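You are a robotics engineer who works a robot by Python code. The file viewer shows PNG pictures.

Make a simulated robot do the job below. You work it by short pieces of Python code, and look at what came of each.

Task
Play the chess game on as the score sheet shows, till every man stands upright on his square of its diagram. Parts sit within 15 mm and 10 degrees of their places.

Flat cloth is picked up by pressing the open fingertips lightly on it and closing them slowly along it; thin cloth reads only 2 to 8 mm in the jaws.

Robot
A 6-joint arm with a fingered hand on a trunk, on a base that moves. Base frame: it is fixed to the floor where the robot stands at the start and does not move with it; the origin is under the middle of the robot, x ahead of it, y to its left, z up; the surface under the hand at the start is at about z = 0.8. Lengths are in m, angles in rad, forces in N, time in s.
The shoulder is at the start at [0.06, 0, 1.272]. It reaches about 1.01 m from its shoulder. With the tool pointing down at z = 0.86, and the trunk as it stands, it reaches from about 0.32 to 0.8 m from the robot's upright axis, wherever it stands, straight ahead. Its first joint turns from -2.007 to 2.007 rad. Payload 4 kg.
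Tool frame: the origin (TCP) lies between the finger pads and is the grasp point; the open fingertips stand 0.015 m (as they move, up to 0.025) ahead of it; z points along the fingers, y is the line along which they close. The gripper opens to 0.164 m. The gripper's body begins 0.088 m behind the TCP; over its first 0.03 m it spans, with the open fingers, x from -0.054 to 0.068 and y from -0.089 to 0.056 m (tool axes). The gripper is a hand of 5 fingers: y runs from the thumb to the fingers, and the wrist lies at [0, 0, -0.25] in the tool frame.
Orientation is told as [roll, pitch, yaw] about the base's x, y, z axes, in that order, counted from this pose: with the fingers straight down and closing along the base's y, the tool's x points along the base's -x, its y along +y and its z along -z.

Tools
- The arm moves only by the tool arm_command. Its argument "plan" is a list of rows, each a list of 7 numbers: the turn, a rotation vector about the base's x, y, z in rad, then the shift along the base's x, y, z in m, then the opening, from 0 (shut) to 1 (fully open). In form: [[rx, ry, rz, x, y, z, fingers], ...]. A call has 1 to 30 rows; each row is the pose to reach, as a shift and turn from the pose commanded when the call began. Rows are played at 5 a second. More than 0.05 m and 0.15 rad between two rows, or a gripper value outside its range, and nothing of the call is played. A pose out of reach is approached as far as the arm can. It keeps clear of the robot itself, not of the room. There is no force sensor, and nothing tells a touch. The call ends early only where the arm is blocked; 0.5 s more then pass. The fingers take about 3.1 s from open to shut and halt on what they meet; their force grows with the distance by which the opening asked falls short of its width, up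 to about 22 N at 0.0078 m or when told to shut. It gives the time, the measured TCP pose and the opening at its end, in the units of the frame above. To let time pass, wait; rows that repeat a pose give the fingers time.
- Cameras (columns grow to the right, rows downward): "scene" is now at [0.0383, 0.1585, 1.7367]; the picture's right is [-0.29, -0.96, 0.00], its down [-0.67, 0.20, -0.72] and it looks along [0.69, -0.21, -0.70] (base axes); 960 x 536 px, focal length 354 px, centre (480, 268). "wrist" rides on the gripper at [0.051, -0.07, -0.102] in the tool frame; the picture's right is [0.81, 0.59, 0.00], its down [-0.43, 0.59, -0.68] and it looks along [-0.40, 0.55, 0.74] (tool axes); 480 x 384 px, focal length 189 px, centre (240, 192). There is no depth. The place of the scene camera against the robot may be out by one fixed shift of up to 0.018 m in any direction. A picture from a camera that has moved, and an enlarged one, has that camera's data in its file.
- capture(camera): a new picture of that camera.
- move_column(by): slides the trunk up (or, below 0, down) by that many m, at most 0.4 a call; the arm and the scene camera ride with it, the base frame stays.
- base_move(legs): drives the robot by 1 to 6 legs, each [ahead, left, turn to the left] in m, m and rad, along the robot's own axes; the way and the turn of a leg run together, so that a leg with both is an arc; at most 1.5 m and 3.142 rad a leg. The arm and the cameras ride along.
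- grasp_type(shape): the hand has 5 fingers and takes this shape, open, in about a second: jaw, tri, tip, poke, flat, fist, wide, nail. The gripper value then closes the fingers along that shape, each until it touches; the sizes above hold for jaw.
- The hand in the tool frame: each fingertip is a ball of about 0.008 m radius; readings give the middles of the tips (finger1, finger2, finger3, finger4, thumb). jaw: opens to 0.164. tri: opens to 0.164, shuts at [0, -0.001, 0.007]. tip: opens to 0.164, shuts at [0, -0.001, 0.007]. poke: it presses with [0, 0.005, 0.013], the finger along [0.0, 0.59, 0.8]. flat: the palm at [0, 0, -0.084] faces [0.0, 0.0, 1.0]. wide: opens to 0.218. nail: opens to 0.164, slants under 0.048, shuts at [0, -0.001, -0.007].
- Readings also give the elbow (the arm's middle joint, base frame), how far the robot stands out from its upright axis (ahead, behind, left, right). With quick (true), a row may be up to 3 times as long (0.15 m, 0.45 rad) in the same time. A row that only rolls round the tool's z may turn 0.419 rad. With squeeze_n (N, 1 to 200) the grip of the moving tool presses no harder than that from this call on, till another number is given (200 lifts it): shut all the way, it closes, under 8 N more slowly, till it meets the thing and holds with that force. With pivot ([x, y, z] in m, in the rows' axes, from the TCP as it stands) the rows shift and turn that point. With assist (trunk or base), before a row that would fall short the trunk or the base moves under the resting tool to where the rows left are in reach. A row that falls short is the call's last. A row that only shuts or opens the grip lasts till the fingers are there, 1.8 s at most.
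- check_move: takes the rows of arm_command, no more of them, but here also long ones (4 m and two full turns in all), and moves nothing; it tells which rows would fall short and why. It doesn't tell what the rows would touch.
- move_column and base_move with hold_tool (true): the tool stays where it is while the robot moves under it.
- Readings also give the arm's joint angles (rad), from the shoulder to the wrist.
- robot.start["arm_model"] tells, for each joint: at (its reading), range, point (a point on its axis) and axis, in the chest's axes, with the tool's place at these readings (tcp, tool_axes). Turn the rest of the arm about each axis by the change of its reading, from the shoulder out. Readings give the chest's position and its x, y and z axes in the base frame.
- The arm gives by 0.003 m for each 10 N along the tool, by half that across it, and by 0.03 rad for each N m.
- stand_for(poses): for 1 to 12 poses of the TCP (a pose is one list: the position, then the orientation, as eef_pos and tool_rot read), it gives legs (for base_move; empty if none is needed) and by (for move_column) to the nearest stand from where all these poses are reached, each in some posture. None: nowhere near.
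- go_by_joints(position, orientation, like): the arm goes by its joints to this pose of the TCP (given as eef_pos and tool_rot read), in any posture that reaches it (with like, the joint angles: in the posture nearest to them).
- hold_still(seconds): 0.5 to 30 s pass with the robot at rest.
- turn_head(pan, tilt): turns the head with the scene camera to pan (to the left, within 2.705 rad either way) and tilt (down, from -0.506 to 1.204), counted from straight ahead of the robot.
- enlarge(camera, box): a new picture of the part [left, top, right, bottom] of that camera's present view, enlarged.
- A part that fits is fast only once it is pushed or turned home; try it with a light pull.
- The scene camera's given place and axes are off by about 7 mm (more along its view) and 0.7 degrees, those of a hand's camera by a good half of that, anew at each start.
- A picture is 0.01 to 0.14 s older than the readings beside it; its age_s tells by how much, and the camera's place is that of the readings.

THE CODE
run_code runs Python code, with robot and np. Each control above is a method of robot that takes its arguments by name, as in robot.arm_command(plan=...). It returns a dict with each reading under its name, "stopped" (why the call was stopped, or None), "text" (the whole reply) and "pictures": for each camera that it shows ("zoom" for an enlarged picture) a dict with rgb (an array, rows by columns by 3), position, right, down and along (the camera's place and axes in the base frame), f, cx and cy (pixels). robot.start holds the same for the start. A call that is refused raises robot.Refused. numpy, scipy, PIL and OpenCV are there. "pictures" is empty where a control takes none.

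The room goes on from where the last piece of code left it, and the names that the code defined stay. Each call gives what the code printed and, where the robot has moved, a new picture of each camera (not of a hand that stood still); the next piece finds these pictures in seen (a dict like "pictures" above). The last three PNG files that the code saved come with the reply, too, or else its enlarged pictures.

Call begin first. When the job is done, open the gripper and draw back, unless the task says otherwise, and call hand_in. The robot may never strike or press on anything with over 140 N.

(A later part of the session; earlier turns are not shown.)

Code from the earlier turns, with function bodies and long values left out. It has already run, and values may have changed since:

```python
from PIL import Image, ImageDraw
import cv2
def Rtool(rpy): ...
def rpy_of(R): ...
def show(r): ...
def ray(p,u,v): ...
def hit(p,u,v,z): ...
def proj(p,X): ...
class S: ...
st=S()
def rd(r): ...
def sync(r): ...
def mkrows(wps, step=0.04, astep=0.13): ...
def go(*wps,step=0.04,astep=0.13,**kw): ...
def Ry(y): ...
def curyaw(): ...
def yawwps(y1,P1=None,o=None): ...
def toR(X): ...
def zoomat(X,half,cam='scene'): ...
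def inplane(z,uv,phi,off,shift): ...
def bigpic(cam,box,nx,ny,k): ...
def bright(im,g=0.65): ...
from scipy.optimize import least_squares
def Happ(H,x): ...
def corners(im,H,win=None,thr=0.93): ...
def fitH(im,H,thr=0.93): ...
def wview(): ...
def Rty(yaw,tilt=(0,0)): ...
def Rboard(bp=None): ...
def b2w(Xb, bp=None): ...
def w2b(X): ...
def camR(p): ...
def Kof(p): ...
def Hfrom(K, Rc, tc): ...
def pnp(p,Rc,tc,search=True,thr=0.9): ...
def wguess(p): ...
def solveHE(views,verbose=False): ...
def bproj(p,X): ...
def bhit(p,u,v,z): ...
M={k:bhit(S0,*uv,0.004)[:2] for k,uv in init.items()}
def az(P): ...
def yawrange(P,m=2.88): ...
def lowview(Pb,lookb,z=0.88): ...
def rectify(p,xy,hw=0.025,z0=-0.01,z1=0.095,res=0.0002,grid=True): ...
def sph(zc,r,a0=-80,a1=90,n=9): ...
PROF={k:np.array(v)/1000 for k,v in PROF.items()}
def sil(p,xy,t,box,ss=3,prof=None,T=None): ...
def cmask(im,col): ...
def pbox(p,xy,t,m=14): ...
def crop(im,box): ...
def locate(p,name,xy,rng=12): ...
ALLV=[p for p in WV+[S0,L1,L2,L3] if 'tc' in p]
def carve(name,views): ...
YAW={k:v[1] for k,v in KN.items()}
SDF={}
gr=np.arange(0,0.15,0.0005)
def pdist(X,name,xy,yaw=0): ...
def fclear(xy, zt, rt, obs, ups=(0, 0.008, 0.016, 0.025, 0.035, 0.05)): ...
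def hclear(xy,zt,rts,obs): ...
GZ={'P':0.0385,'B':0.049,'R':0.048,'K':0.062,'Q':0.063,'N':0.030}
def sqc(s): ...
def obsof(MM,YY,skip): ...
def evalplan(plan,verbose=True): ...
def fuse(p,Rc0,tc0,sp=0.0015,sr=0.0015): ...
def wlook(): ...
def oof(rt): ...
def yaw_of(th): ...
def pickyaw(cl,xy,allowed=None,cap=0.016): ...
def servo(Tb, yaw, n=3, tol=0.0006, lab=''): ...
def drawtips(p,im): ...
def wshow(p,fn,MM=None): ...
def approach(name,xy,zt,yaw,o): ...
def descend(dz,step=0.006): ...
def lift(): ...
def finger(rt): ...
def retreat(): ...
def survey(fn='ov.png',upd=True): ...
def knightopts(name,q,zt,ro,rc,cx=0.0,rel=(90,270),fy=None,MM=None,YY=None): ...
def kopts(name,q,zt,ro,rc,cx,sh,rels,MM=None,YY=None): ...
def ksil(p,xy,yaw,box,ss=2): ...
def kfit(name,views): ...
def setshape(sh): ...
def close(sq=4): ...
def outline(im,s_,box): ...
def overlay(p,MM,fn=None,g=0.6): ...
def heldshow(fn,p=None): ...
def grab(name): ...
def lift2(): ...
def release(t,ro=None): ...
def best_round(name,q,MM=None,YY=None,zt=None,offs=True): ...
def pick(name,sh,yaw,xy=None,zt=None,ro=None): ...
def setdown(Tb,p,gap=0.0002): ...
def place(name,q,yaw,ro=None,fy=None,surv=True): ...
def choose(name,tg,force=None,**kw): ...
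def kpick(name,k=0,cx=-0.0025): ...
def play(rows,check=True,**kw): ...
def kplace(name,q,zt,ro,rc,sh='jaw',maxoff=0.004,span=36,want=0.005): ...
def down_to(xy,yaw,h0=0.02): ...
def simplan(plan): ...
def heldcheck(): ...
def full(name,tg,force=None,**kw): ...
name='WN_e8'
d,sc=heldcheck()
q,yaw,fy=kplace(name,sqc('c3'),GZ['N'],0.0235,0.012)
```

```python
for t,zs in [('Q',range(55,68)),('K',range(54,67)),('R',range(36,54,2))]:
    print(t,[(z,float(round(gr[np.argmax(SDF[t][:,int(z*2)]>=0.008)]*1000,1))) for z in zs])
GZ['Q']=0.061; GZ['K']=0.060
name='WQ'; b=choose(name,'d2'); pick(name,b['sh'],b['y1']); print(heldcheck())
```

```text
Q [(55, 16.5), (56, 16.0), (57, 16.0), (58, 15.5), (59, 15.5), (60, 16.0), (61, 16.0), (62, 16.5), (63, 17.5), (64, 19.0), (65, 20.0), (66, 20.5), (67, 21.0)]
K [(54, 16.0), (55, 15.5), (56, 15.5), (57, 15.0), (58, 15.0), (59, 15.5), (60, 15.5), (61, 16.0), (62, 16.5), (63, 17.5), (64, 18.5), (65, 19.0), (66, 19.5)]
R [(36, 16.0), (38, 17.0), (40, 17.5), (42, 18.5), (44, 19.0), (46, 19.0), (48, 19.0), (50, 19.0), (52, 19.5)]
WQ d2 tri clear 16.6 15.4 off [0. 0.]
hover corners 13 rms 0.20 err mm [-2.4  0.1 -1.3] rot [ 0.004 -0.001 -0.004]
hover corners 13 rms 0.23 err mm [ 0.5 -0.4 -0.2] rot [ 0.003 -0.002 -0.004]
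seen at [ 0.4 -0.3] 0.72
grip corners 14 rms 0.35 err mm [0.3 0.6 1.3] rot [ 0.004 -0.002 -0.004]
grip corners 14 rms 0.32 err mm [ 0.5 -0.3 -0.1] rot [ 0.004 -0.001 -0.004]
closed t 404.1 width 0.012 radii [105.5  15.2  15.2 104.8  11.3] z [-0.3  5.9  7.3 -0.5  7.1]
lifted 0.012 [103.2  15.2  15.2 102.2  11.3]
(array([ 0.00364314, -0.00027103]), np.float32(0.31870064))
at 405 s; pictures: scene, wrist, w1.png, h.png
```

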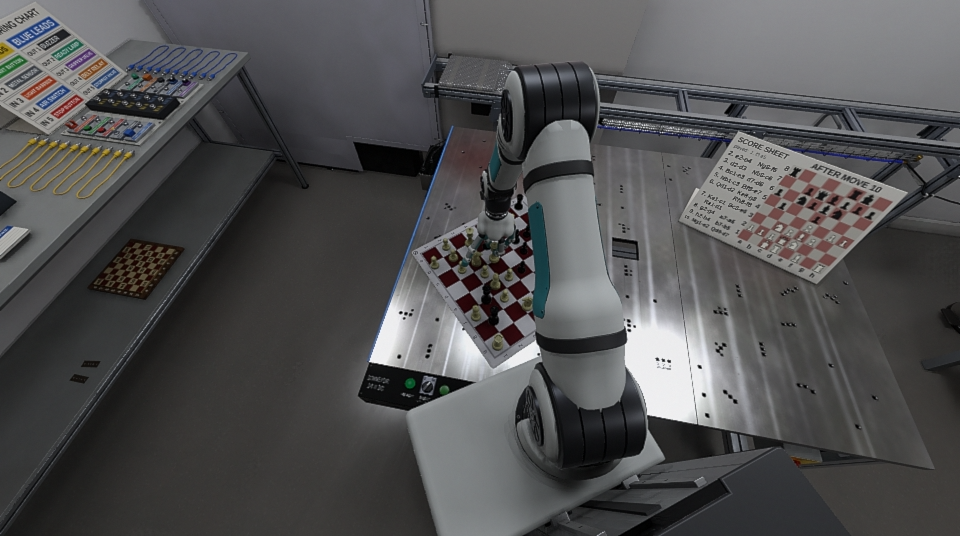

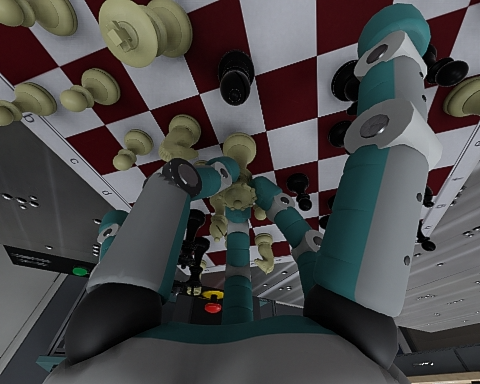

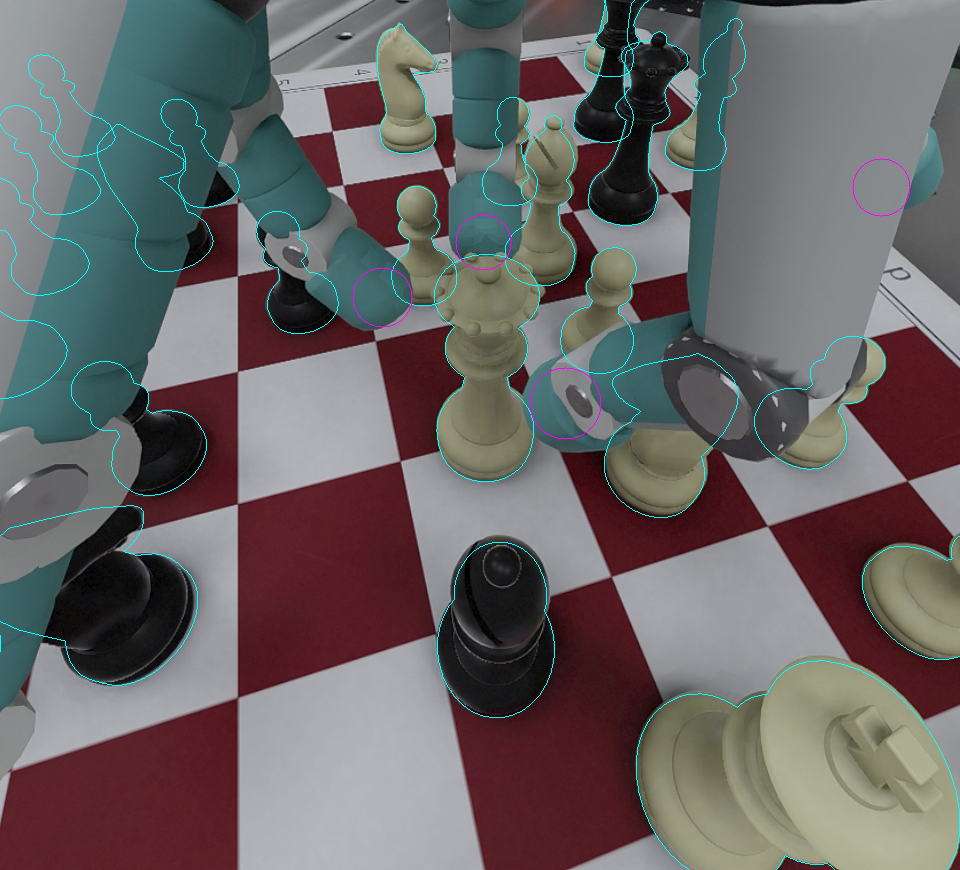

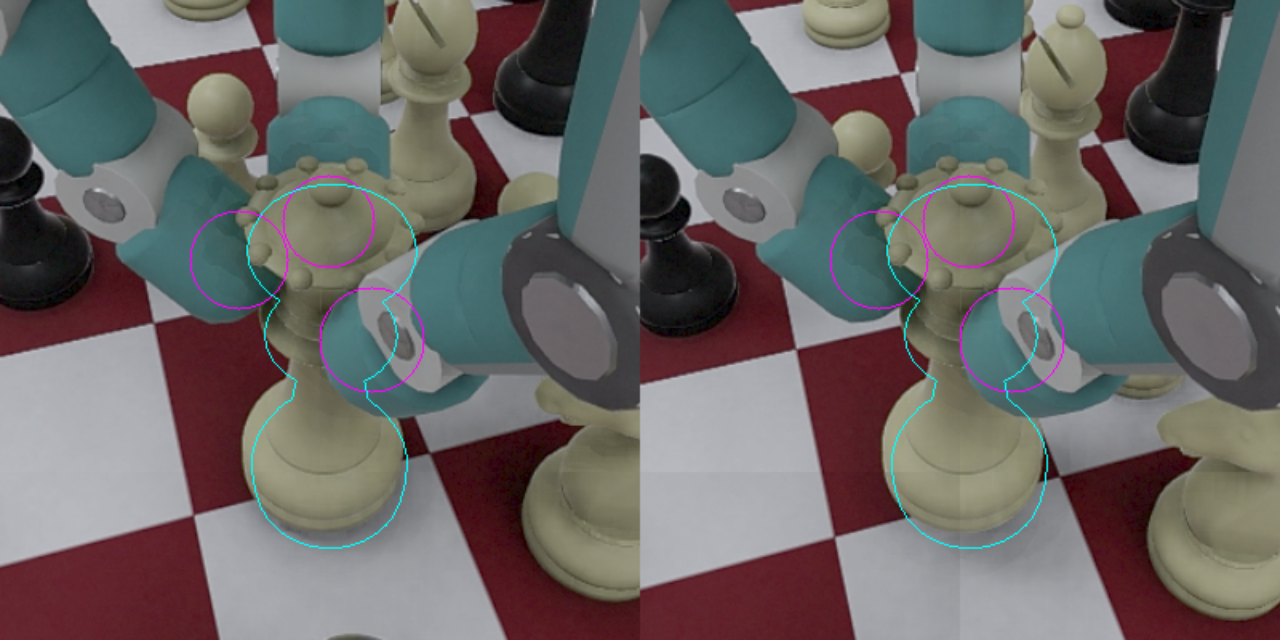

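```python
def footuv(p,name,X,rng=16):
    t=name[1]; pr=PROF[t][PROF[t][:,0]<0.0155]; X=np.array(X,float)
    c0=bproj(p,X+[0,0,0.005]); R_=int(0.02*p['f']/np.linalg.norm(X-p['tc']))+rng+12
    box=np.r_[np.floor(c0)-R_,np.floor(c0)+R_].astype(int)
    s_=sil(p,X,t,box,prof=pr); m=cmask(crop(p['rgb'],box),name[0]); k=s_-cv2.GaussianBlur(s_,(0,0),3)
    cuv=c0-box[:2]; d=bproj(p,X+[0,0,0.03])-c0; d/=np.linalg.norm(d)
    yy,xx=np.mgrid[:s_.shape[0],:s_.shape[1]]; k*=((xx-cuv[0])*d[0]+(yy-cuv[1])*d[1]<4)
    cc=cv2.matchTemplate(m.astype(np.float32),k[rng:-rng,rng:-rng].astype(np.float32),cv2.TM_CCORR)
    j,i=np.unravel_index(cc.argmax(),cc.shape); du,dv=float(i-rng),float(j-rng)
    if 0<i<2*rng and 0<j<2*rng:
        du+=0.5*(cc[j,i-1]-cc[j,i+1])/(cc[j,i-1]-2*cc[j,i]+cc[j,i+1]); dv+=0.5*(cc[j-1,i]-cc[j+1,i])/(cc[j-1,i]-2*cc[j,i]+cc[j+1,i])
    return c0+[du,dv],cc.max()/(k*s_).sum()
def foot3d(pw,name,fn='f.png'):
    h=st.held; X0=pw['Tt']+pw['Rt']@h['off']
    ps=bigpic('scene',[405,182,620,372],2,3,6); fuse(ps,st.s['Rc'],st.s['tc'],0.002,0.002)
    (u1,s1),(u2,s2)=footuv(pw,name,X0,22),footuv(ps,name,X0)
    so=least_squares(lambda x:np.r_[bproj(pw,X0+x+[0,0,0.005])-u1,bproj(ps,X0+x+[0,0,0.005])-u2],np.zeros(3))
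    print('foot off mm',(so.x*1000).round(1),'res',so.fun.round(1),'scores',round(float(s1),2),round(float(s2),2),len(ps['C']))
    ims=[]
    for p in (pw,ps):
        c0=bproj(p,X0+[0,0,0.03]); box=np.r_[np.floor(c0)-150,np.floor(c0)+150].astype(int)
        im=bright(crop(p['rgb'],box),0.6).copy(); outline(im,sil(p,X0+so.x,name[1],box),np.zeros(4,int)); ims.append(cv2.resize(im,None,fx=2,fy=2))
    ims[0]=ims[0][::-1,::-1]; Image.fromarray(np.hstack(ims)).save(fn)
    return so.x
lift2(); Tb,p=down_to(b['q'],b['y2']); dx=foot3d(p,name)
```

```text
radii [102.4  14.3  14.4 102.2  11.3]
over corners 10 rms 0.24 err mm [-0.7  0.7 -0.7] rot [-0.005 -0.004  0.001]
foot off mm [ 1.2 -0.6  5.4] res [0.  0.4 0.2 0.6] scores 0.76 0.7 16
at 416 s; pictures: scene, wrist, f.png
```

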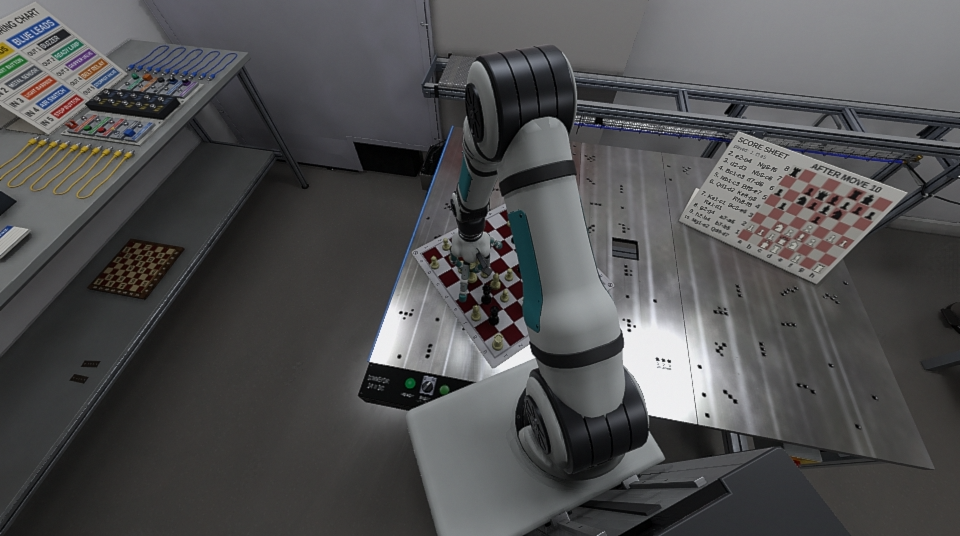

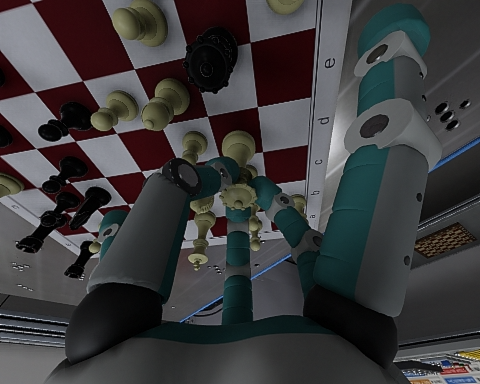

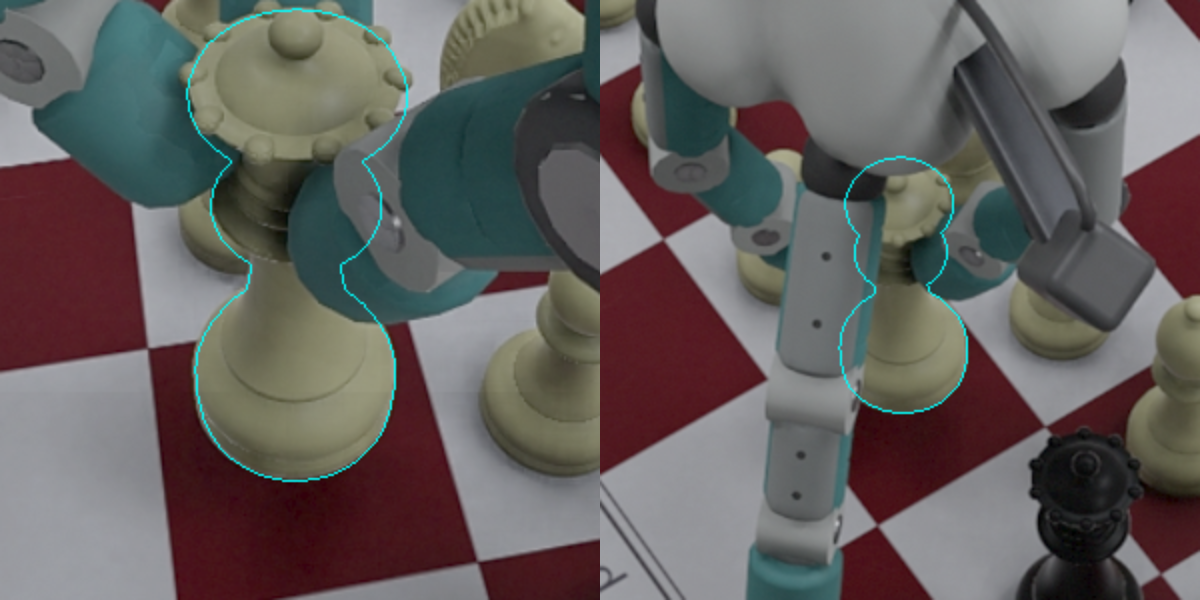

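```python
def finish(name,q,Tb,p,ro=None,fy=None):
    t=name[1]
    p=setdown(Tb,p); M[name]=q.copy()
    if fy is not None: YAW[name]=fy
    release(t,ro); p=wlook(); d,sc=locate(p,name,q,20); print('stands at',((d-q)*1000).round(1),round(float(sc),2))
    wshow(p,'w2.png')
    retreat(); survey()
finish(name,b['q'],Tb-[0,0,0.0048],p)
GZ['Q']=0.0565; GZ['K']=0.0555
```

```text
down [ 1.  -0.5 -0. ] 0.0111 8
open 0.0392
stands at [ 0.3 -1.1] 0.55
survey 31 0.28 ['WQ [ 0.2 -0.7] sc 0.80', 'BN_d3 [-0.2 -0.4] sc 0.48']
at 425 s; pictures: scene, wrist, w2.png, ov.png
```

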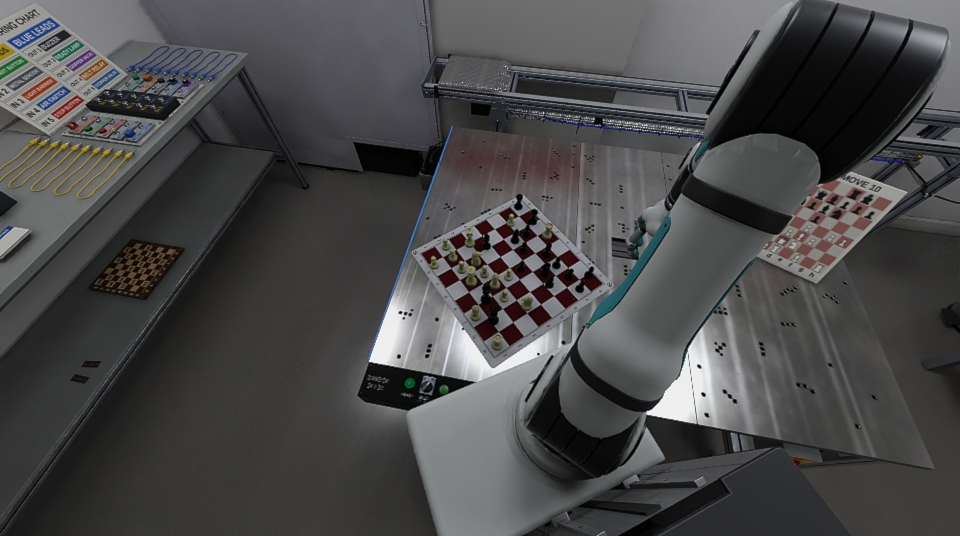

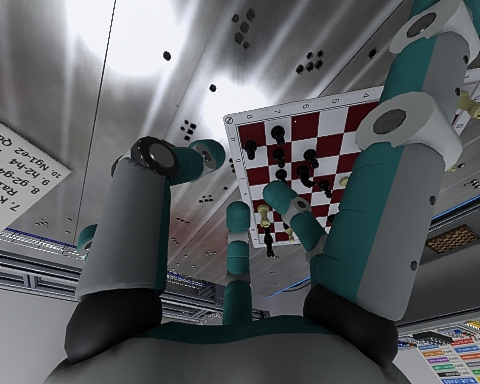

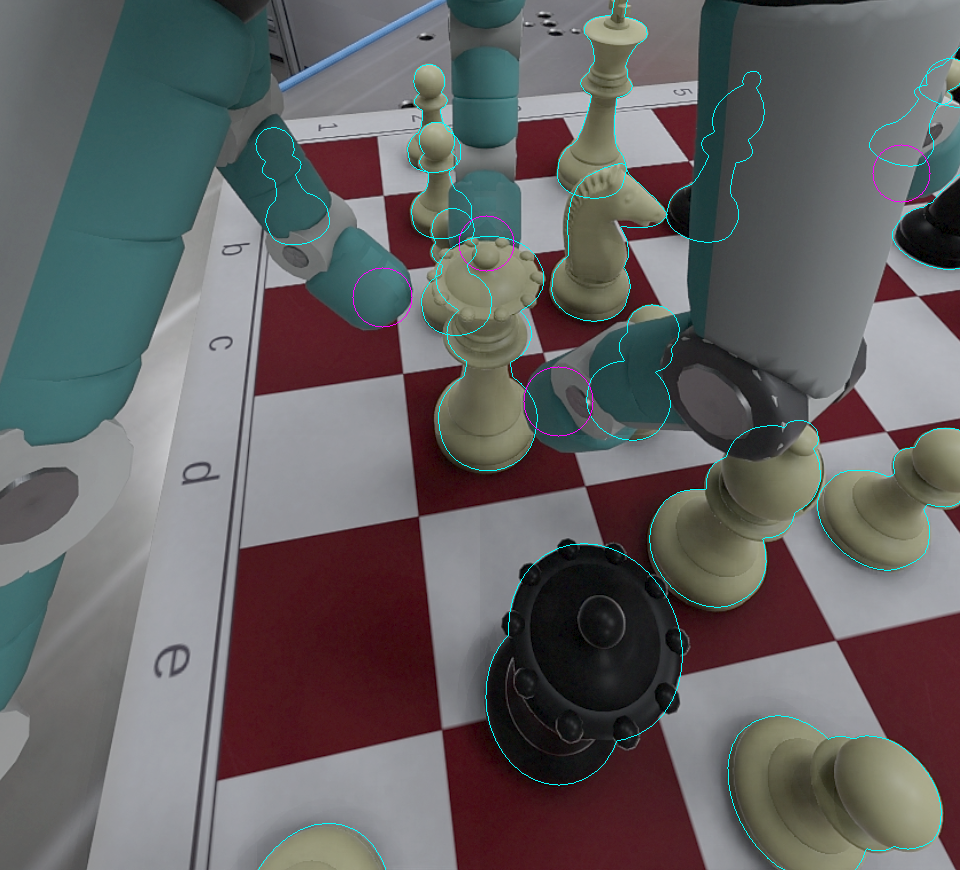

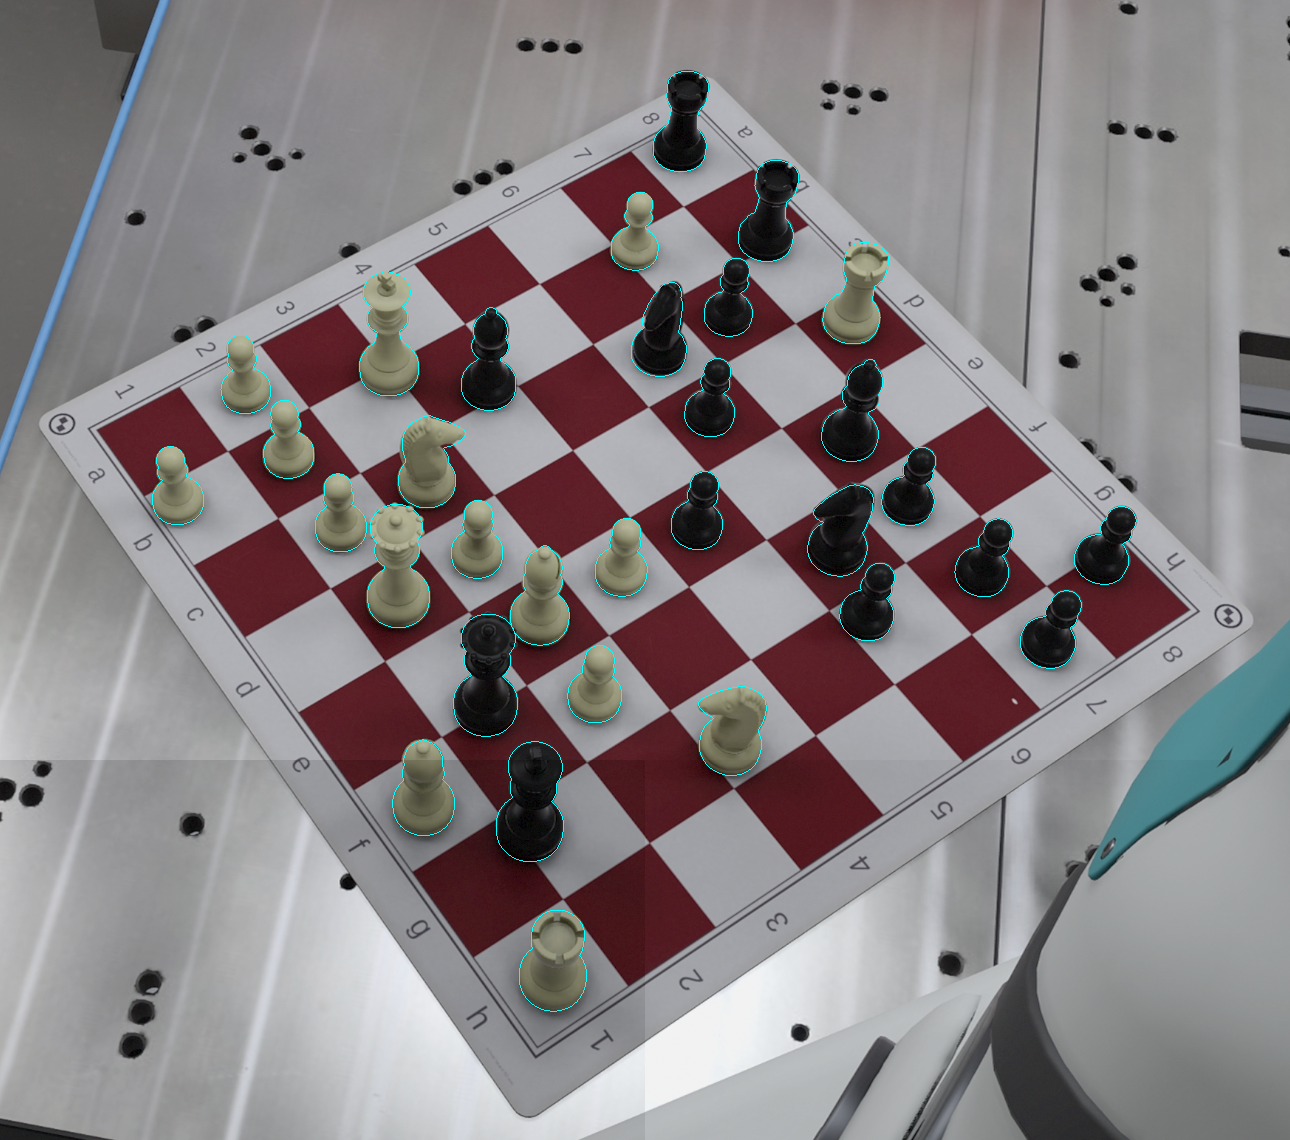

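```python
full('BP_h8',(3.2,4.1))
```

```text
BP_h8 (3.2, 4.1) jaw clear 16.3 18.1 off [0. 0.]
hover corners 4 rms 0.07 err mm [-1.9  1.2 -0.6] rot [-0.    -0.002 -0.005]
hover corners 4 rms 0.03 err mm [ 0.2 -0.9  0.1] rot [-0.001 -0.001 -0.004]
hover corners 4 rms 0.06 err mm [-0.4  0.6 -0. ] rot [ 0.001 -0.001 -0.004]
seen at [-0.3  0.1] 0.42
grip corners 4 rms 0.05 err mm [-0.6  0.3  0.5] rot [-0.001 -0.    -0.004]
grip corners 4 rms 0.06 err mm [ 0.7  0.1 -0.9] rot [-0.001 -0.001 -0.004]
closed t 437.6 width 0.0105 radii [13.8 12.5 13.2 12.6 13.3] z [6.9 6.3 6.8 6.7 5.7]
lifted 0.011 [13.8 14.6 14.3 12.6 13.3]
in hand [-0.2  1. ] 0.14
radii [12.6 14.6 13.5 12.6 13.3]
over corners 10 rms 0.22 err mm [-1.8  0.6 -0.7] rot [-0.003 -0.    -0.001]
over corners 10 rms 0.23 err mm [-0.2 -0.   0.1] rot [-0.004  0.    -0.001]
down [-0.4  0.7 -0. ] 0.0105 9
open 0.026
stands at [-0.3 -0.1] 0.32
survey 30 0.28 ['BN_d3 [-0.1 -0.5] sc 0.49']
at 457 s; pictures: scene, wrist, h.png, w2.png, ov.png
```

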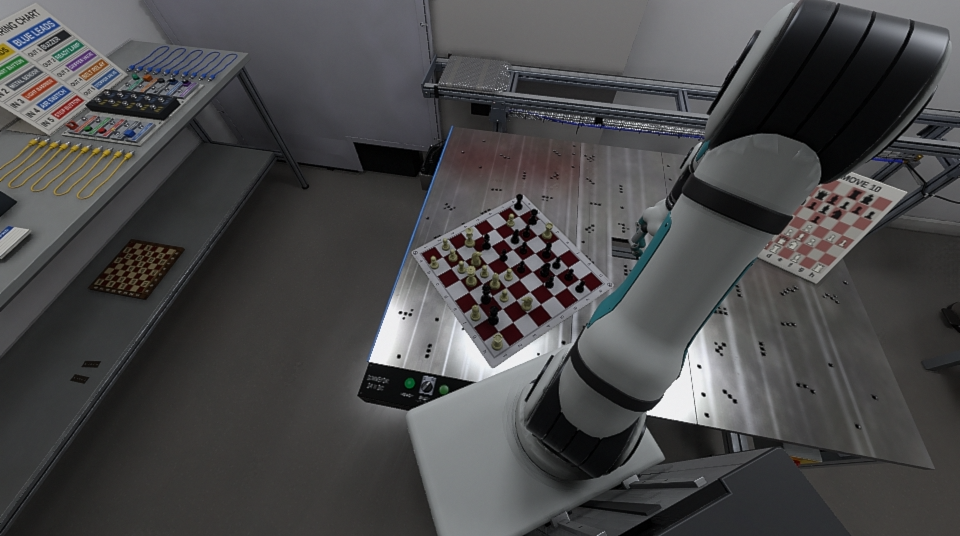

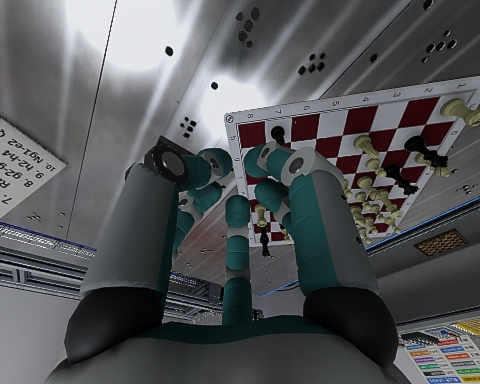

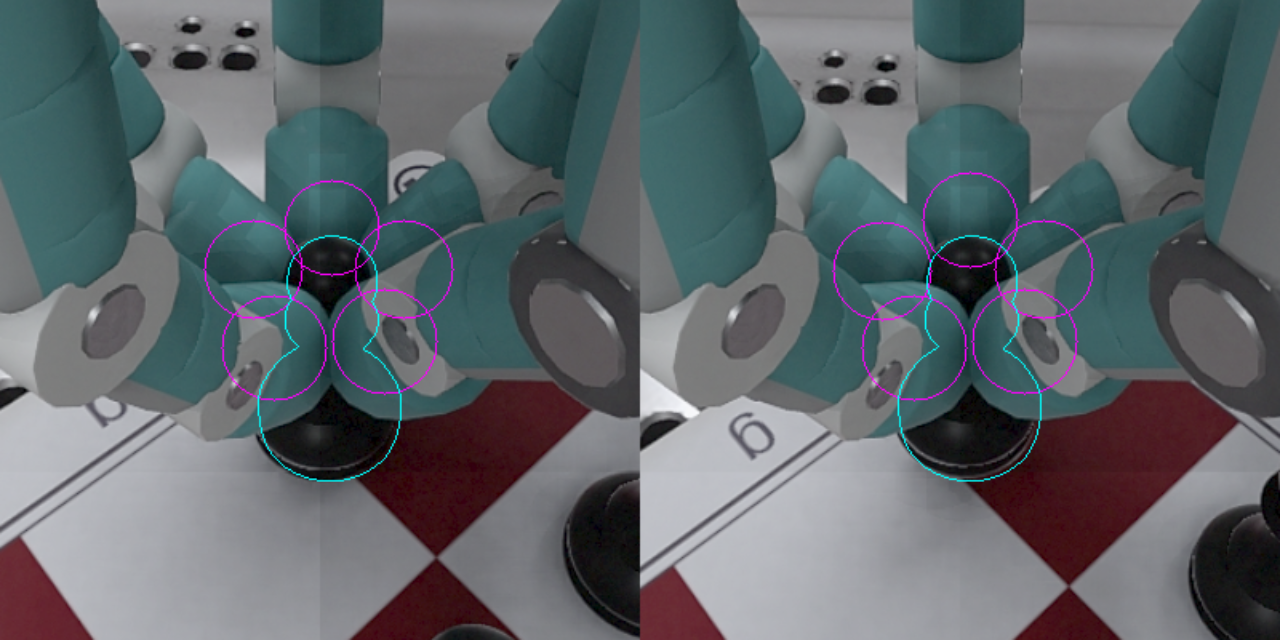

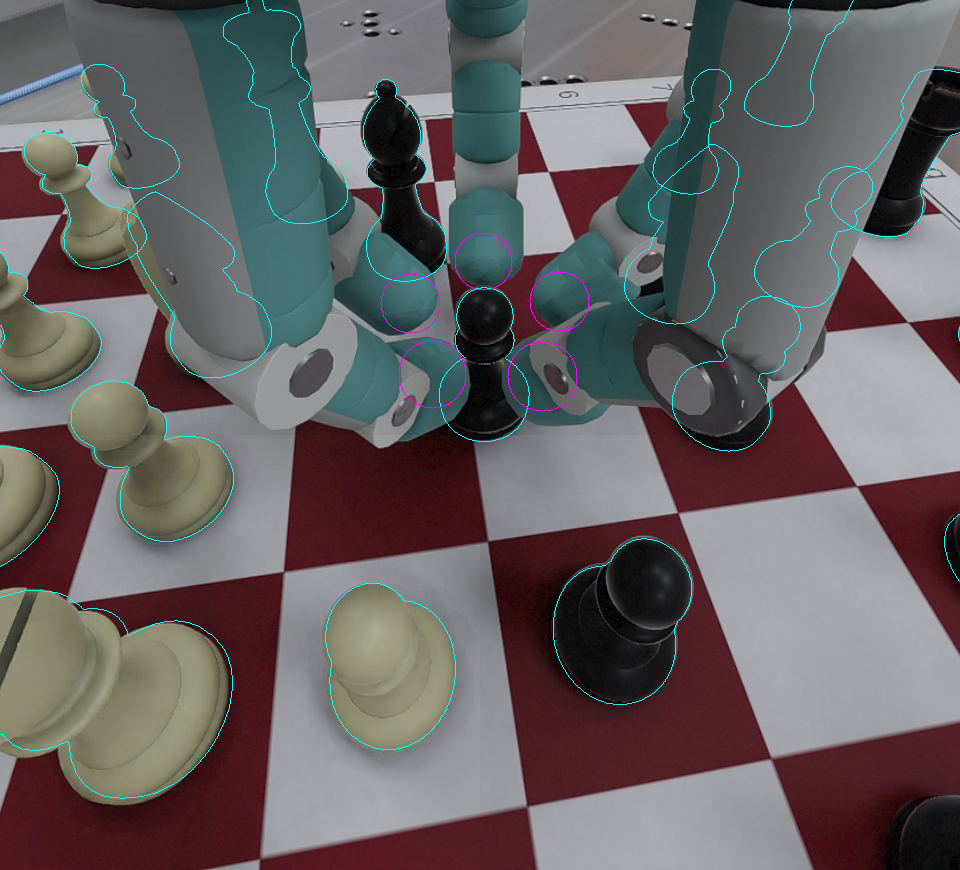

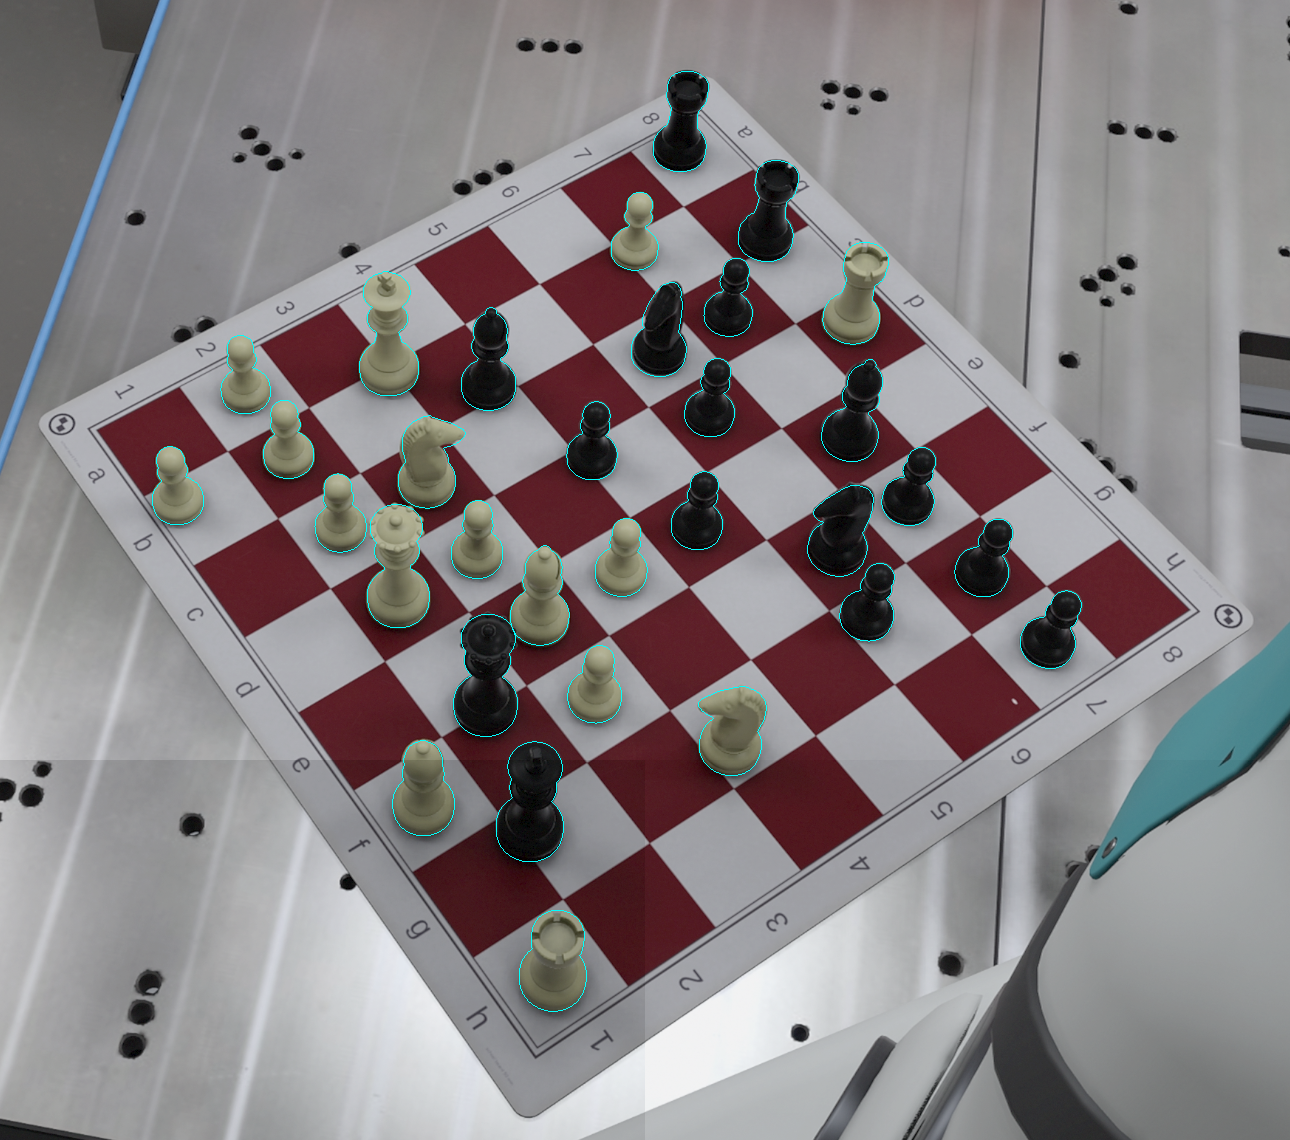

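```python
name='BK'; b=choose(name,'g8'); pick(name,b['sh'],b['y1']); print(heldcheck())
```

```text
BK g8 tri clear 16.6 25.5 off [0. 0.]
hover corners 10 rms 0.14 err mm [-1.2  0.9  0.3] rot [-0.001 -0.007  0.002]
hover corners 10 rms 0.14 err mm [-0.1 -0.  -0.3] rot [ 0.002  0.001 -0.006]
seen at [ 0.4 -0.2] 0.73
grip corners 8 rms 0.15 err mm [-0.1 -0.1 -0.2] rot [ 0.002 -0.    -0.006]
closed t 468.6 width 0.0098 radii [103.7  13.2  15.4 103.6  12.4] z [-0.3  6.8  7.4 -0.7  6.6]
lifted 0.0098 [103.7  13.2  15.4 103.6  12.4]
(array([ 0.00021213, -0.00125312]), np.float32(0.4138303))
at 470 s; pictures: scene, wrist, w1.png, h.png
```

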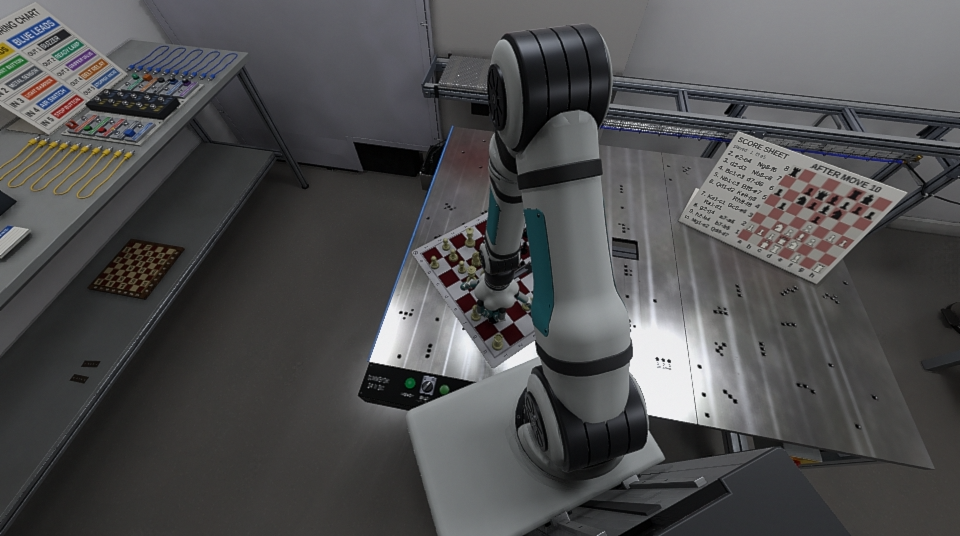

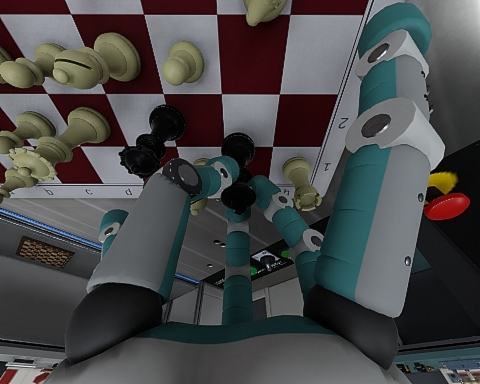

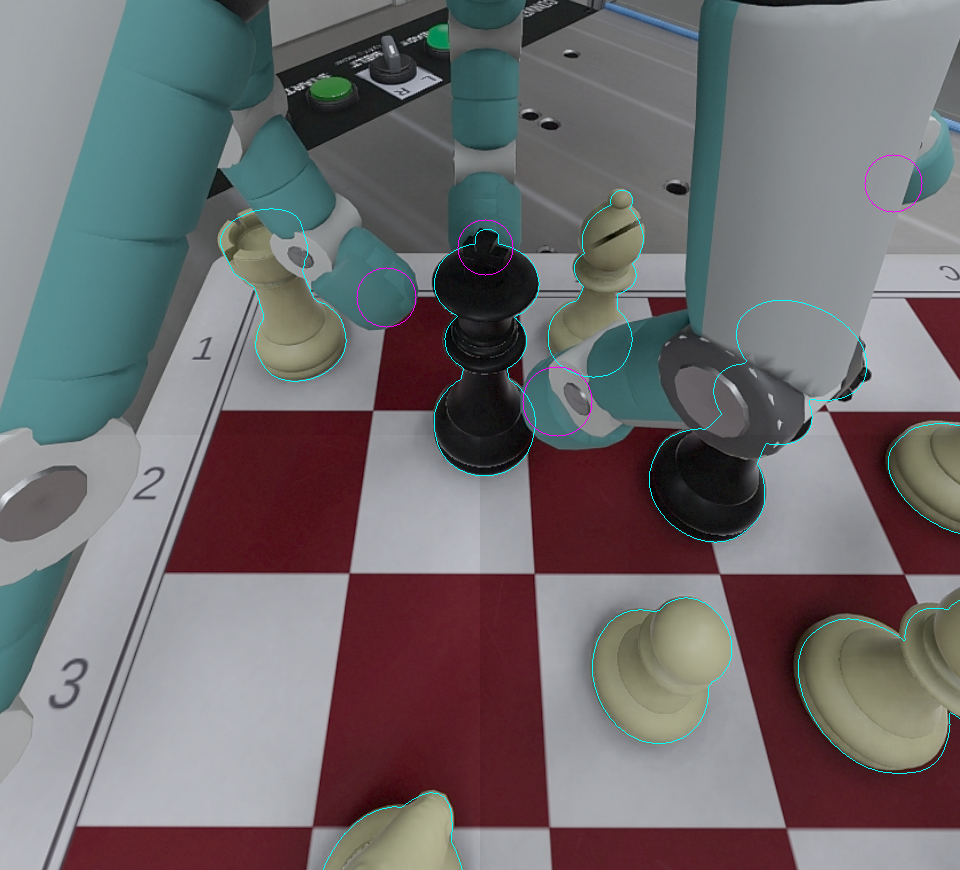

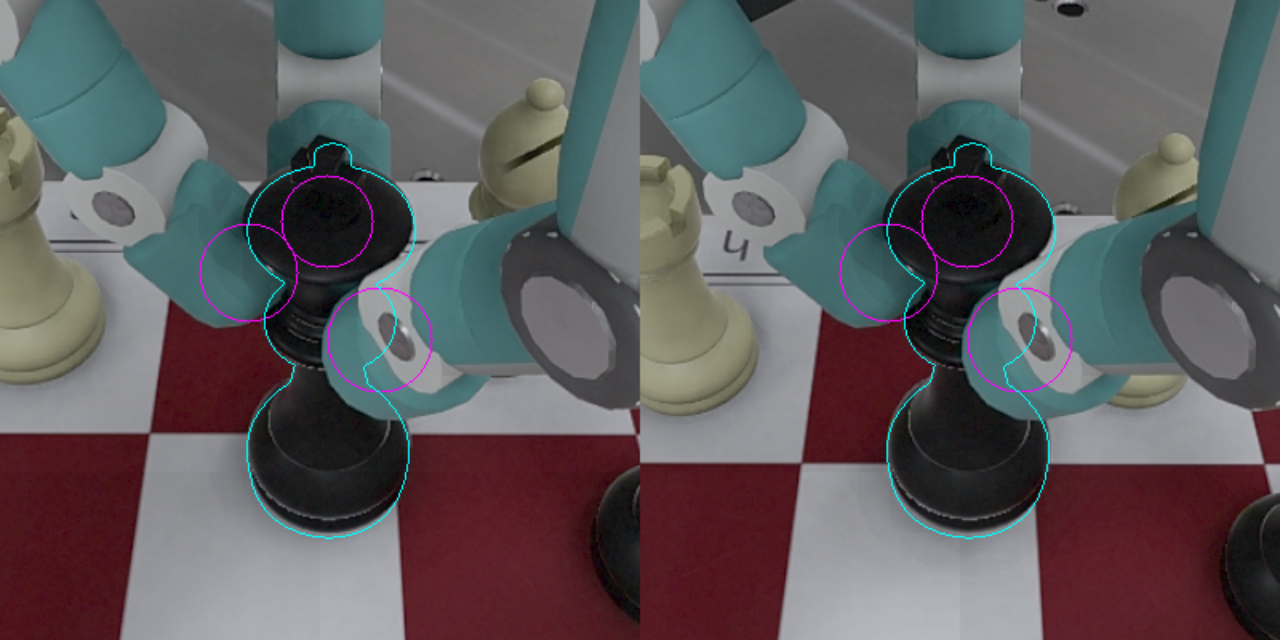

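```python
place(name,b['q'],b['y2'])
name='BR_b8'; b=choose(name,'f8'); pick(name,b['sh'],b['y1']); print(heldcheck())
```

```text
radii [106.2  14.5  15.3 107.   12.4]
over corners 9 rms 0.10 err mm [-2.4  0.3  0.1] rot [-0.006  0.002 -0.007]
over corners 8 rms 0.18 err mm [0.6 0.3 0.3] rot [-0.    -0.003  0.001]
down [-0.4 -0.5  1.2] 0.0101 6
down [-0.3 -0.2 -0.3]
open 0.0389
stands at [-1.3  0.4] 0.63
survey 31 0.28 ['BN_d3 [-0.1 -0.4] sc 0.49', 'BK [-1.2  0.4] sc 0.84']
BR_b8 f8 tri clear 18.8 11.8 off [0. 0.]
hover corners 7 rms 0.04 err mm [-0.8  0.6  1.2] rot [ 0.001  0.002 -0.003]
hover corners 7 rms 0.04 err mm [-0.8  0.7 -0.5] rot [ 0.001  0.003 -0.003]
hover corners 7 rms 0.06 err mm [ 0.2  0.1 -0.4] rot [ 0.002  0.002 -0.003]
seen at [-0.2  0.3] 0.52
grip corners 6 rms 0.07 err mm [-0.3 -0.9 -0.5] rot [ 0.     0.001 -0.003]
grip corners 6 rms 0.04 err mm [ 0.2  0.1 -0.5] rot [ 0.002  0.003 -0.003]
closed t 497.2 width 0.0193 radii [105.5  18.3  19.1 103.9  17.2] z [-0.1  5.3  7.4 -0.5  7. ]
lifted 0.0194 [102.9  18.3  18.8 103.9  17.2]
(array([-0.00159249,  0.00147409]), np.float32(0.37311426))
at 498 s; pictures: scene, wrist, ov.png, w1.png, h.png
```

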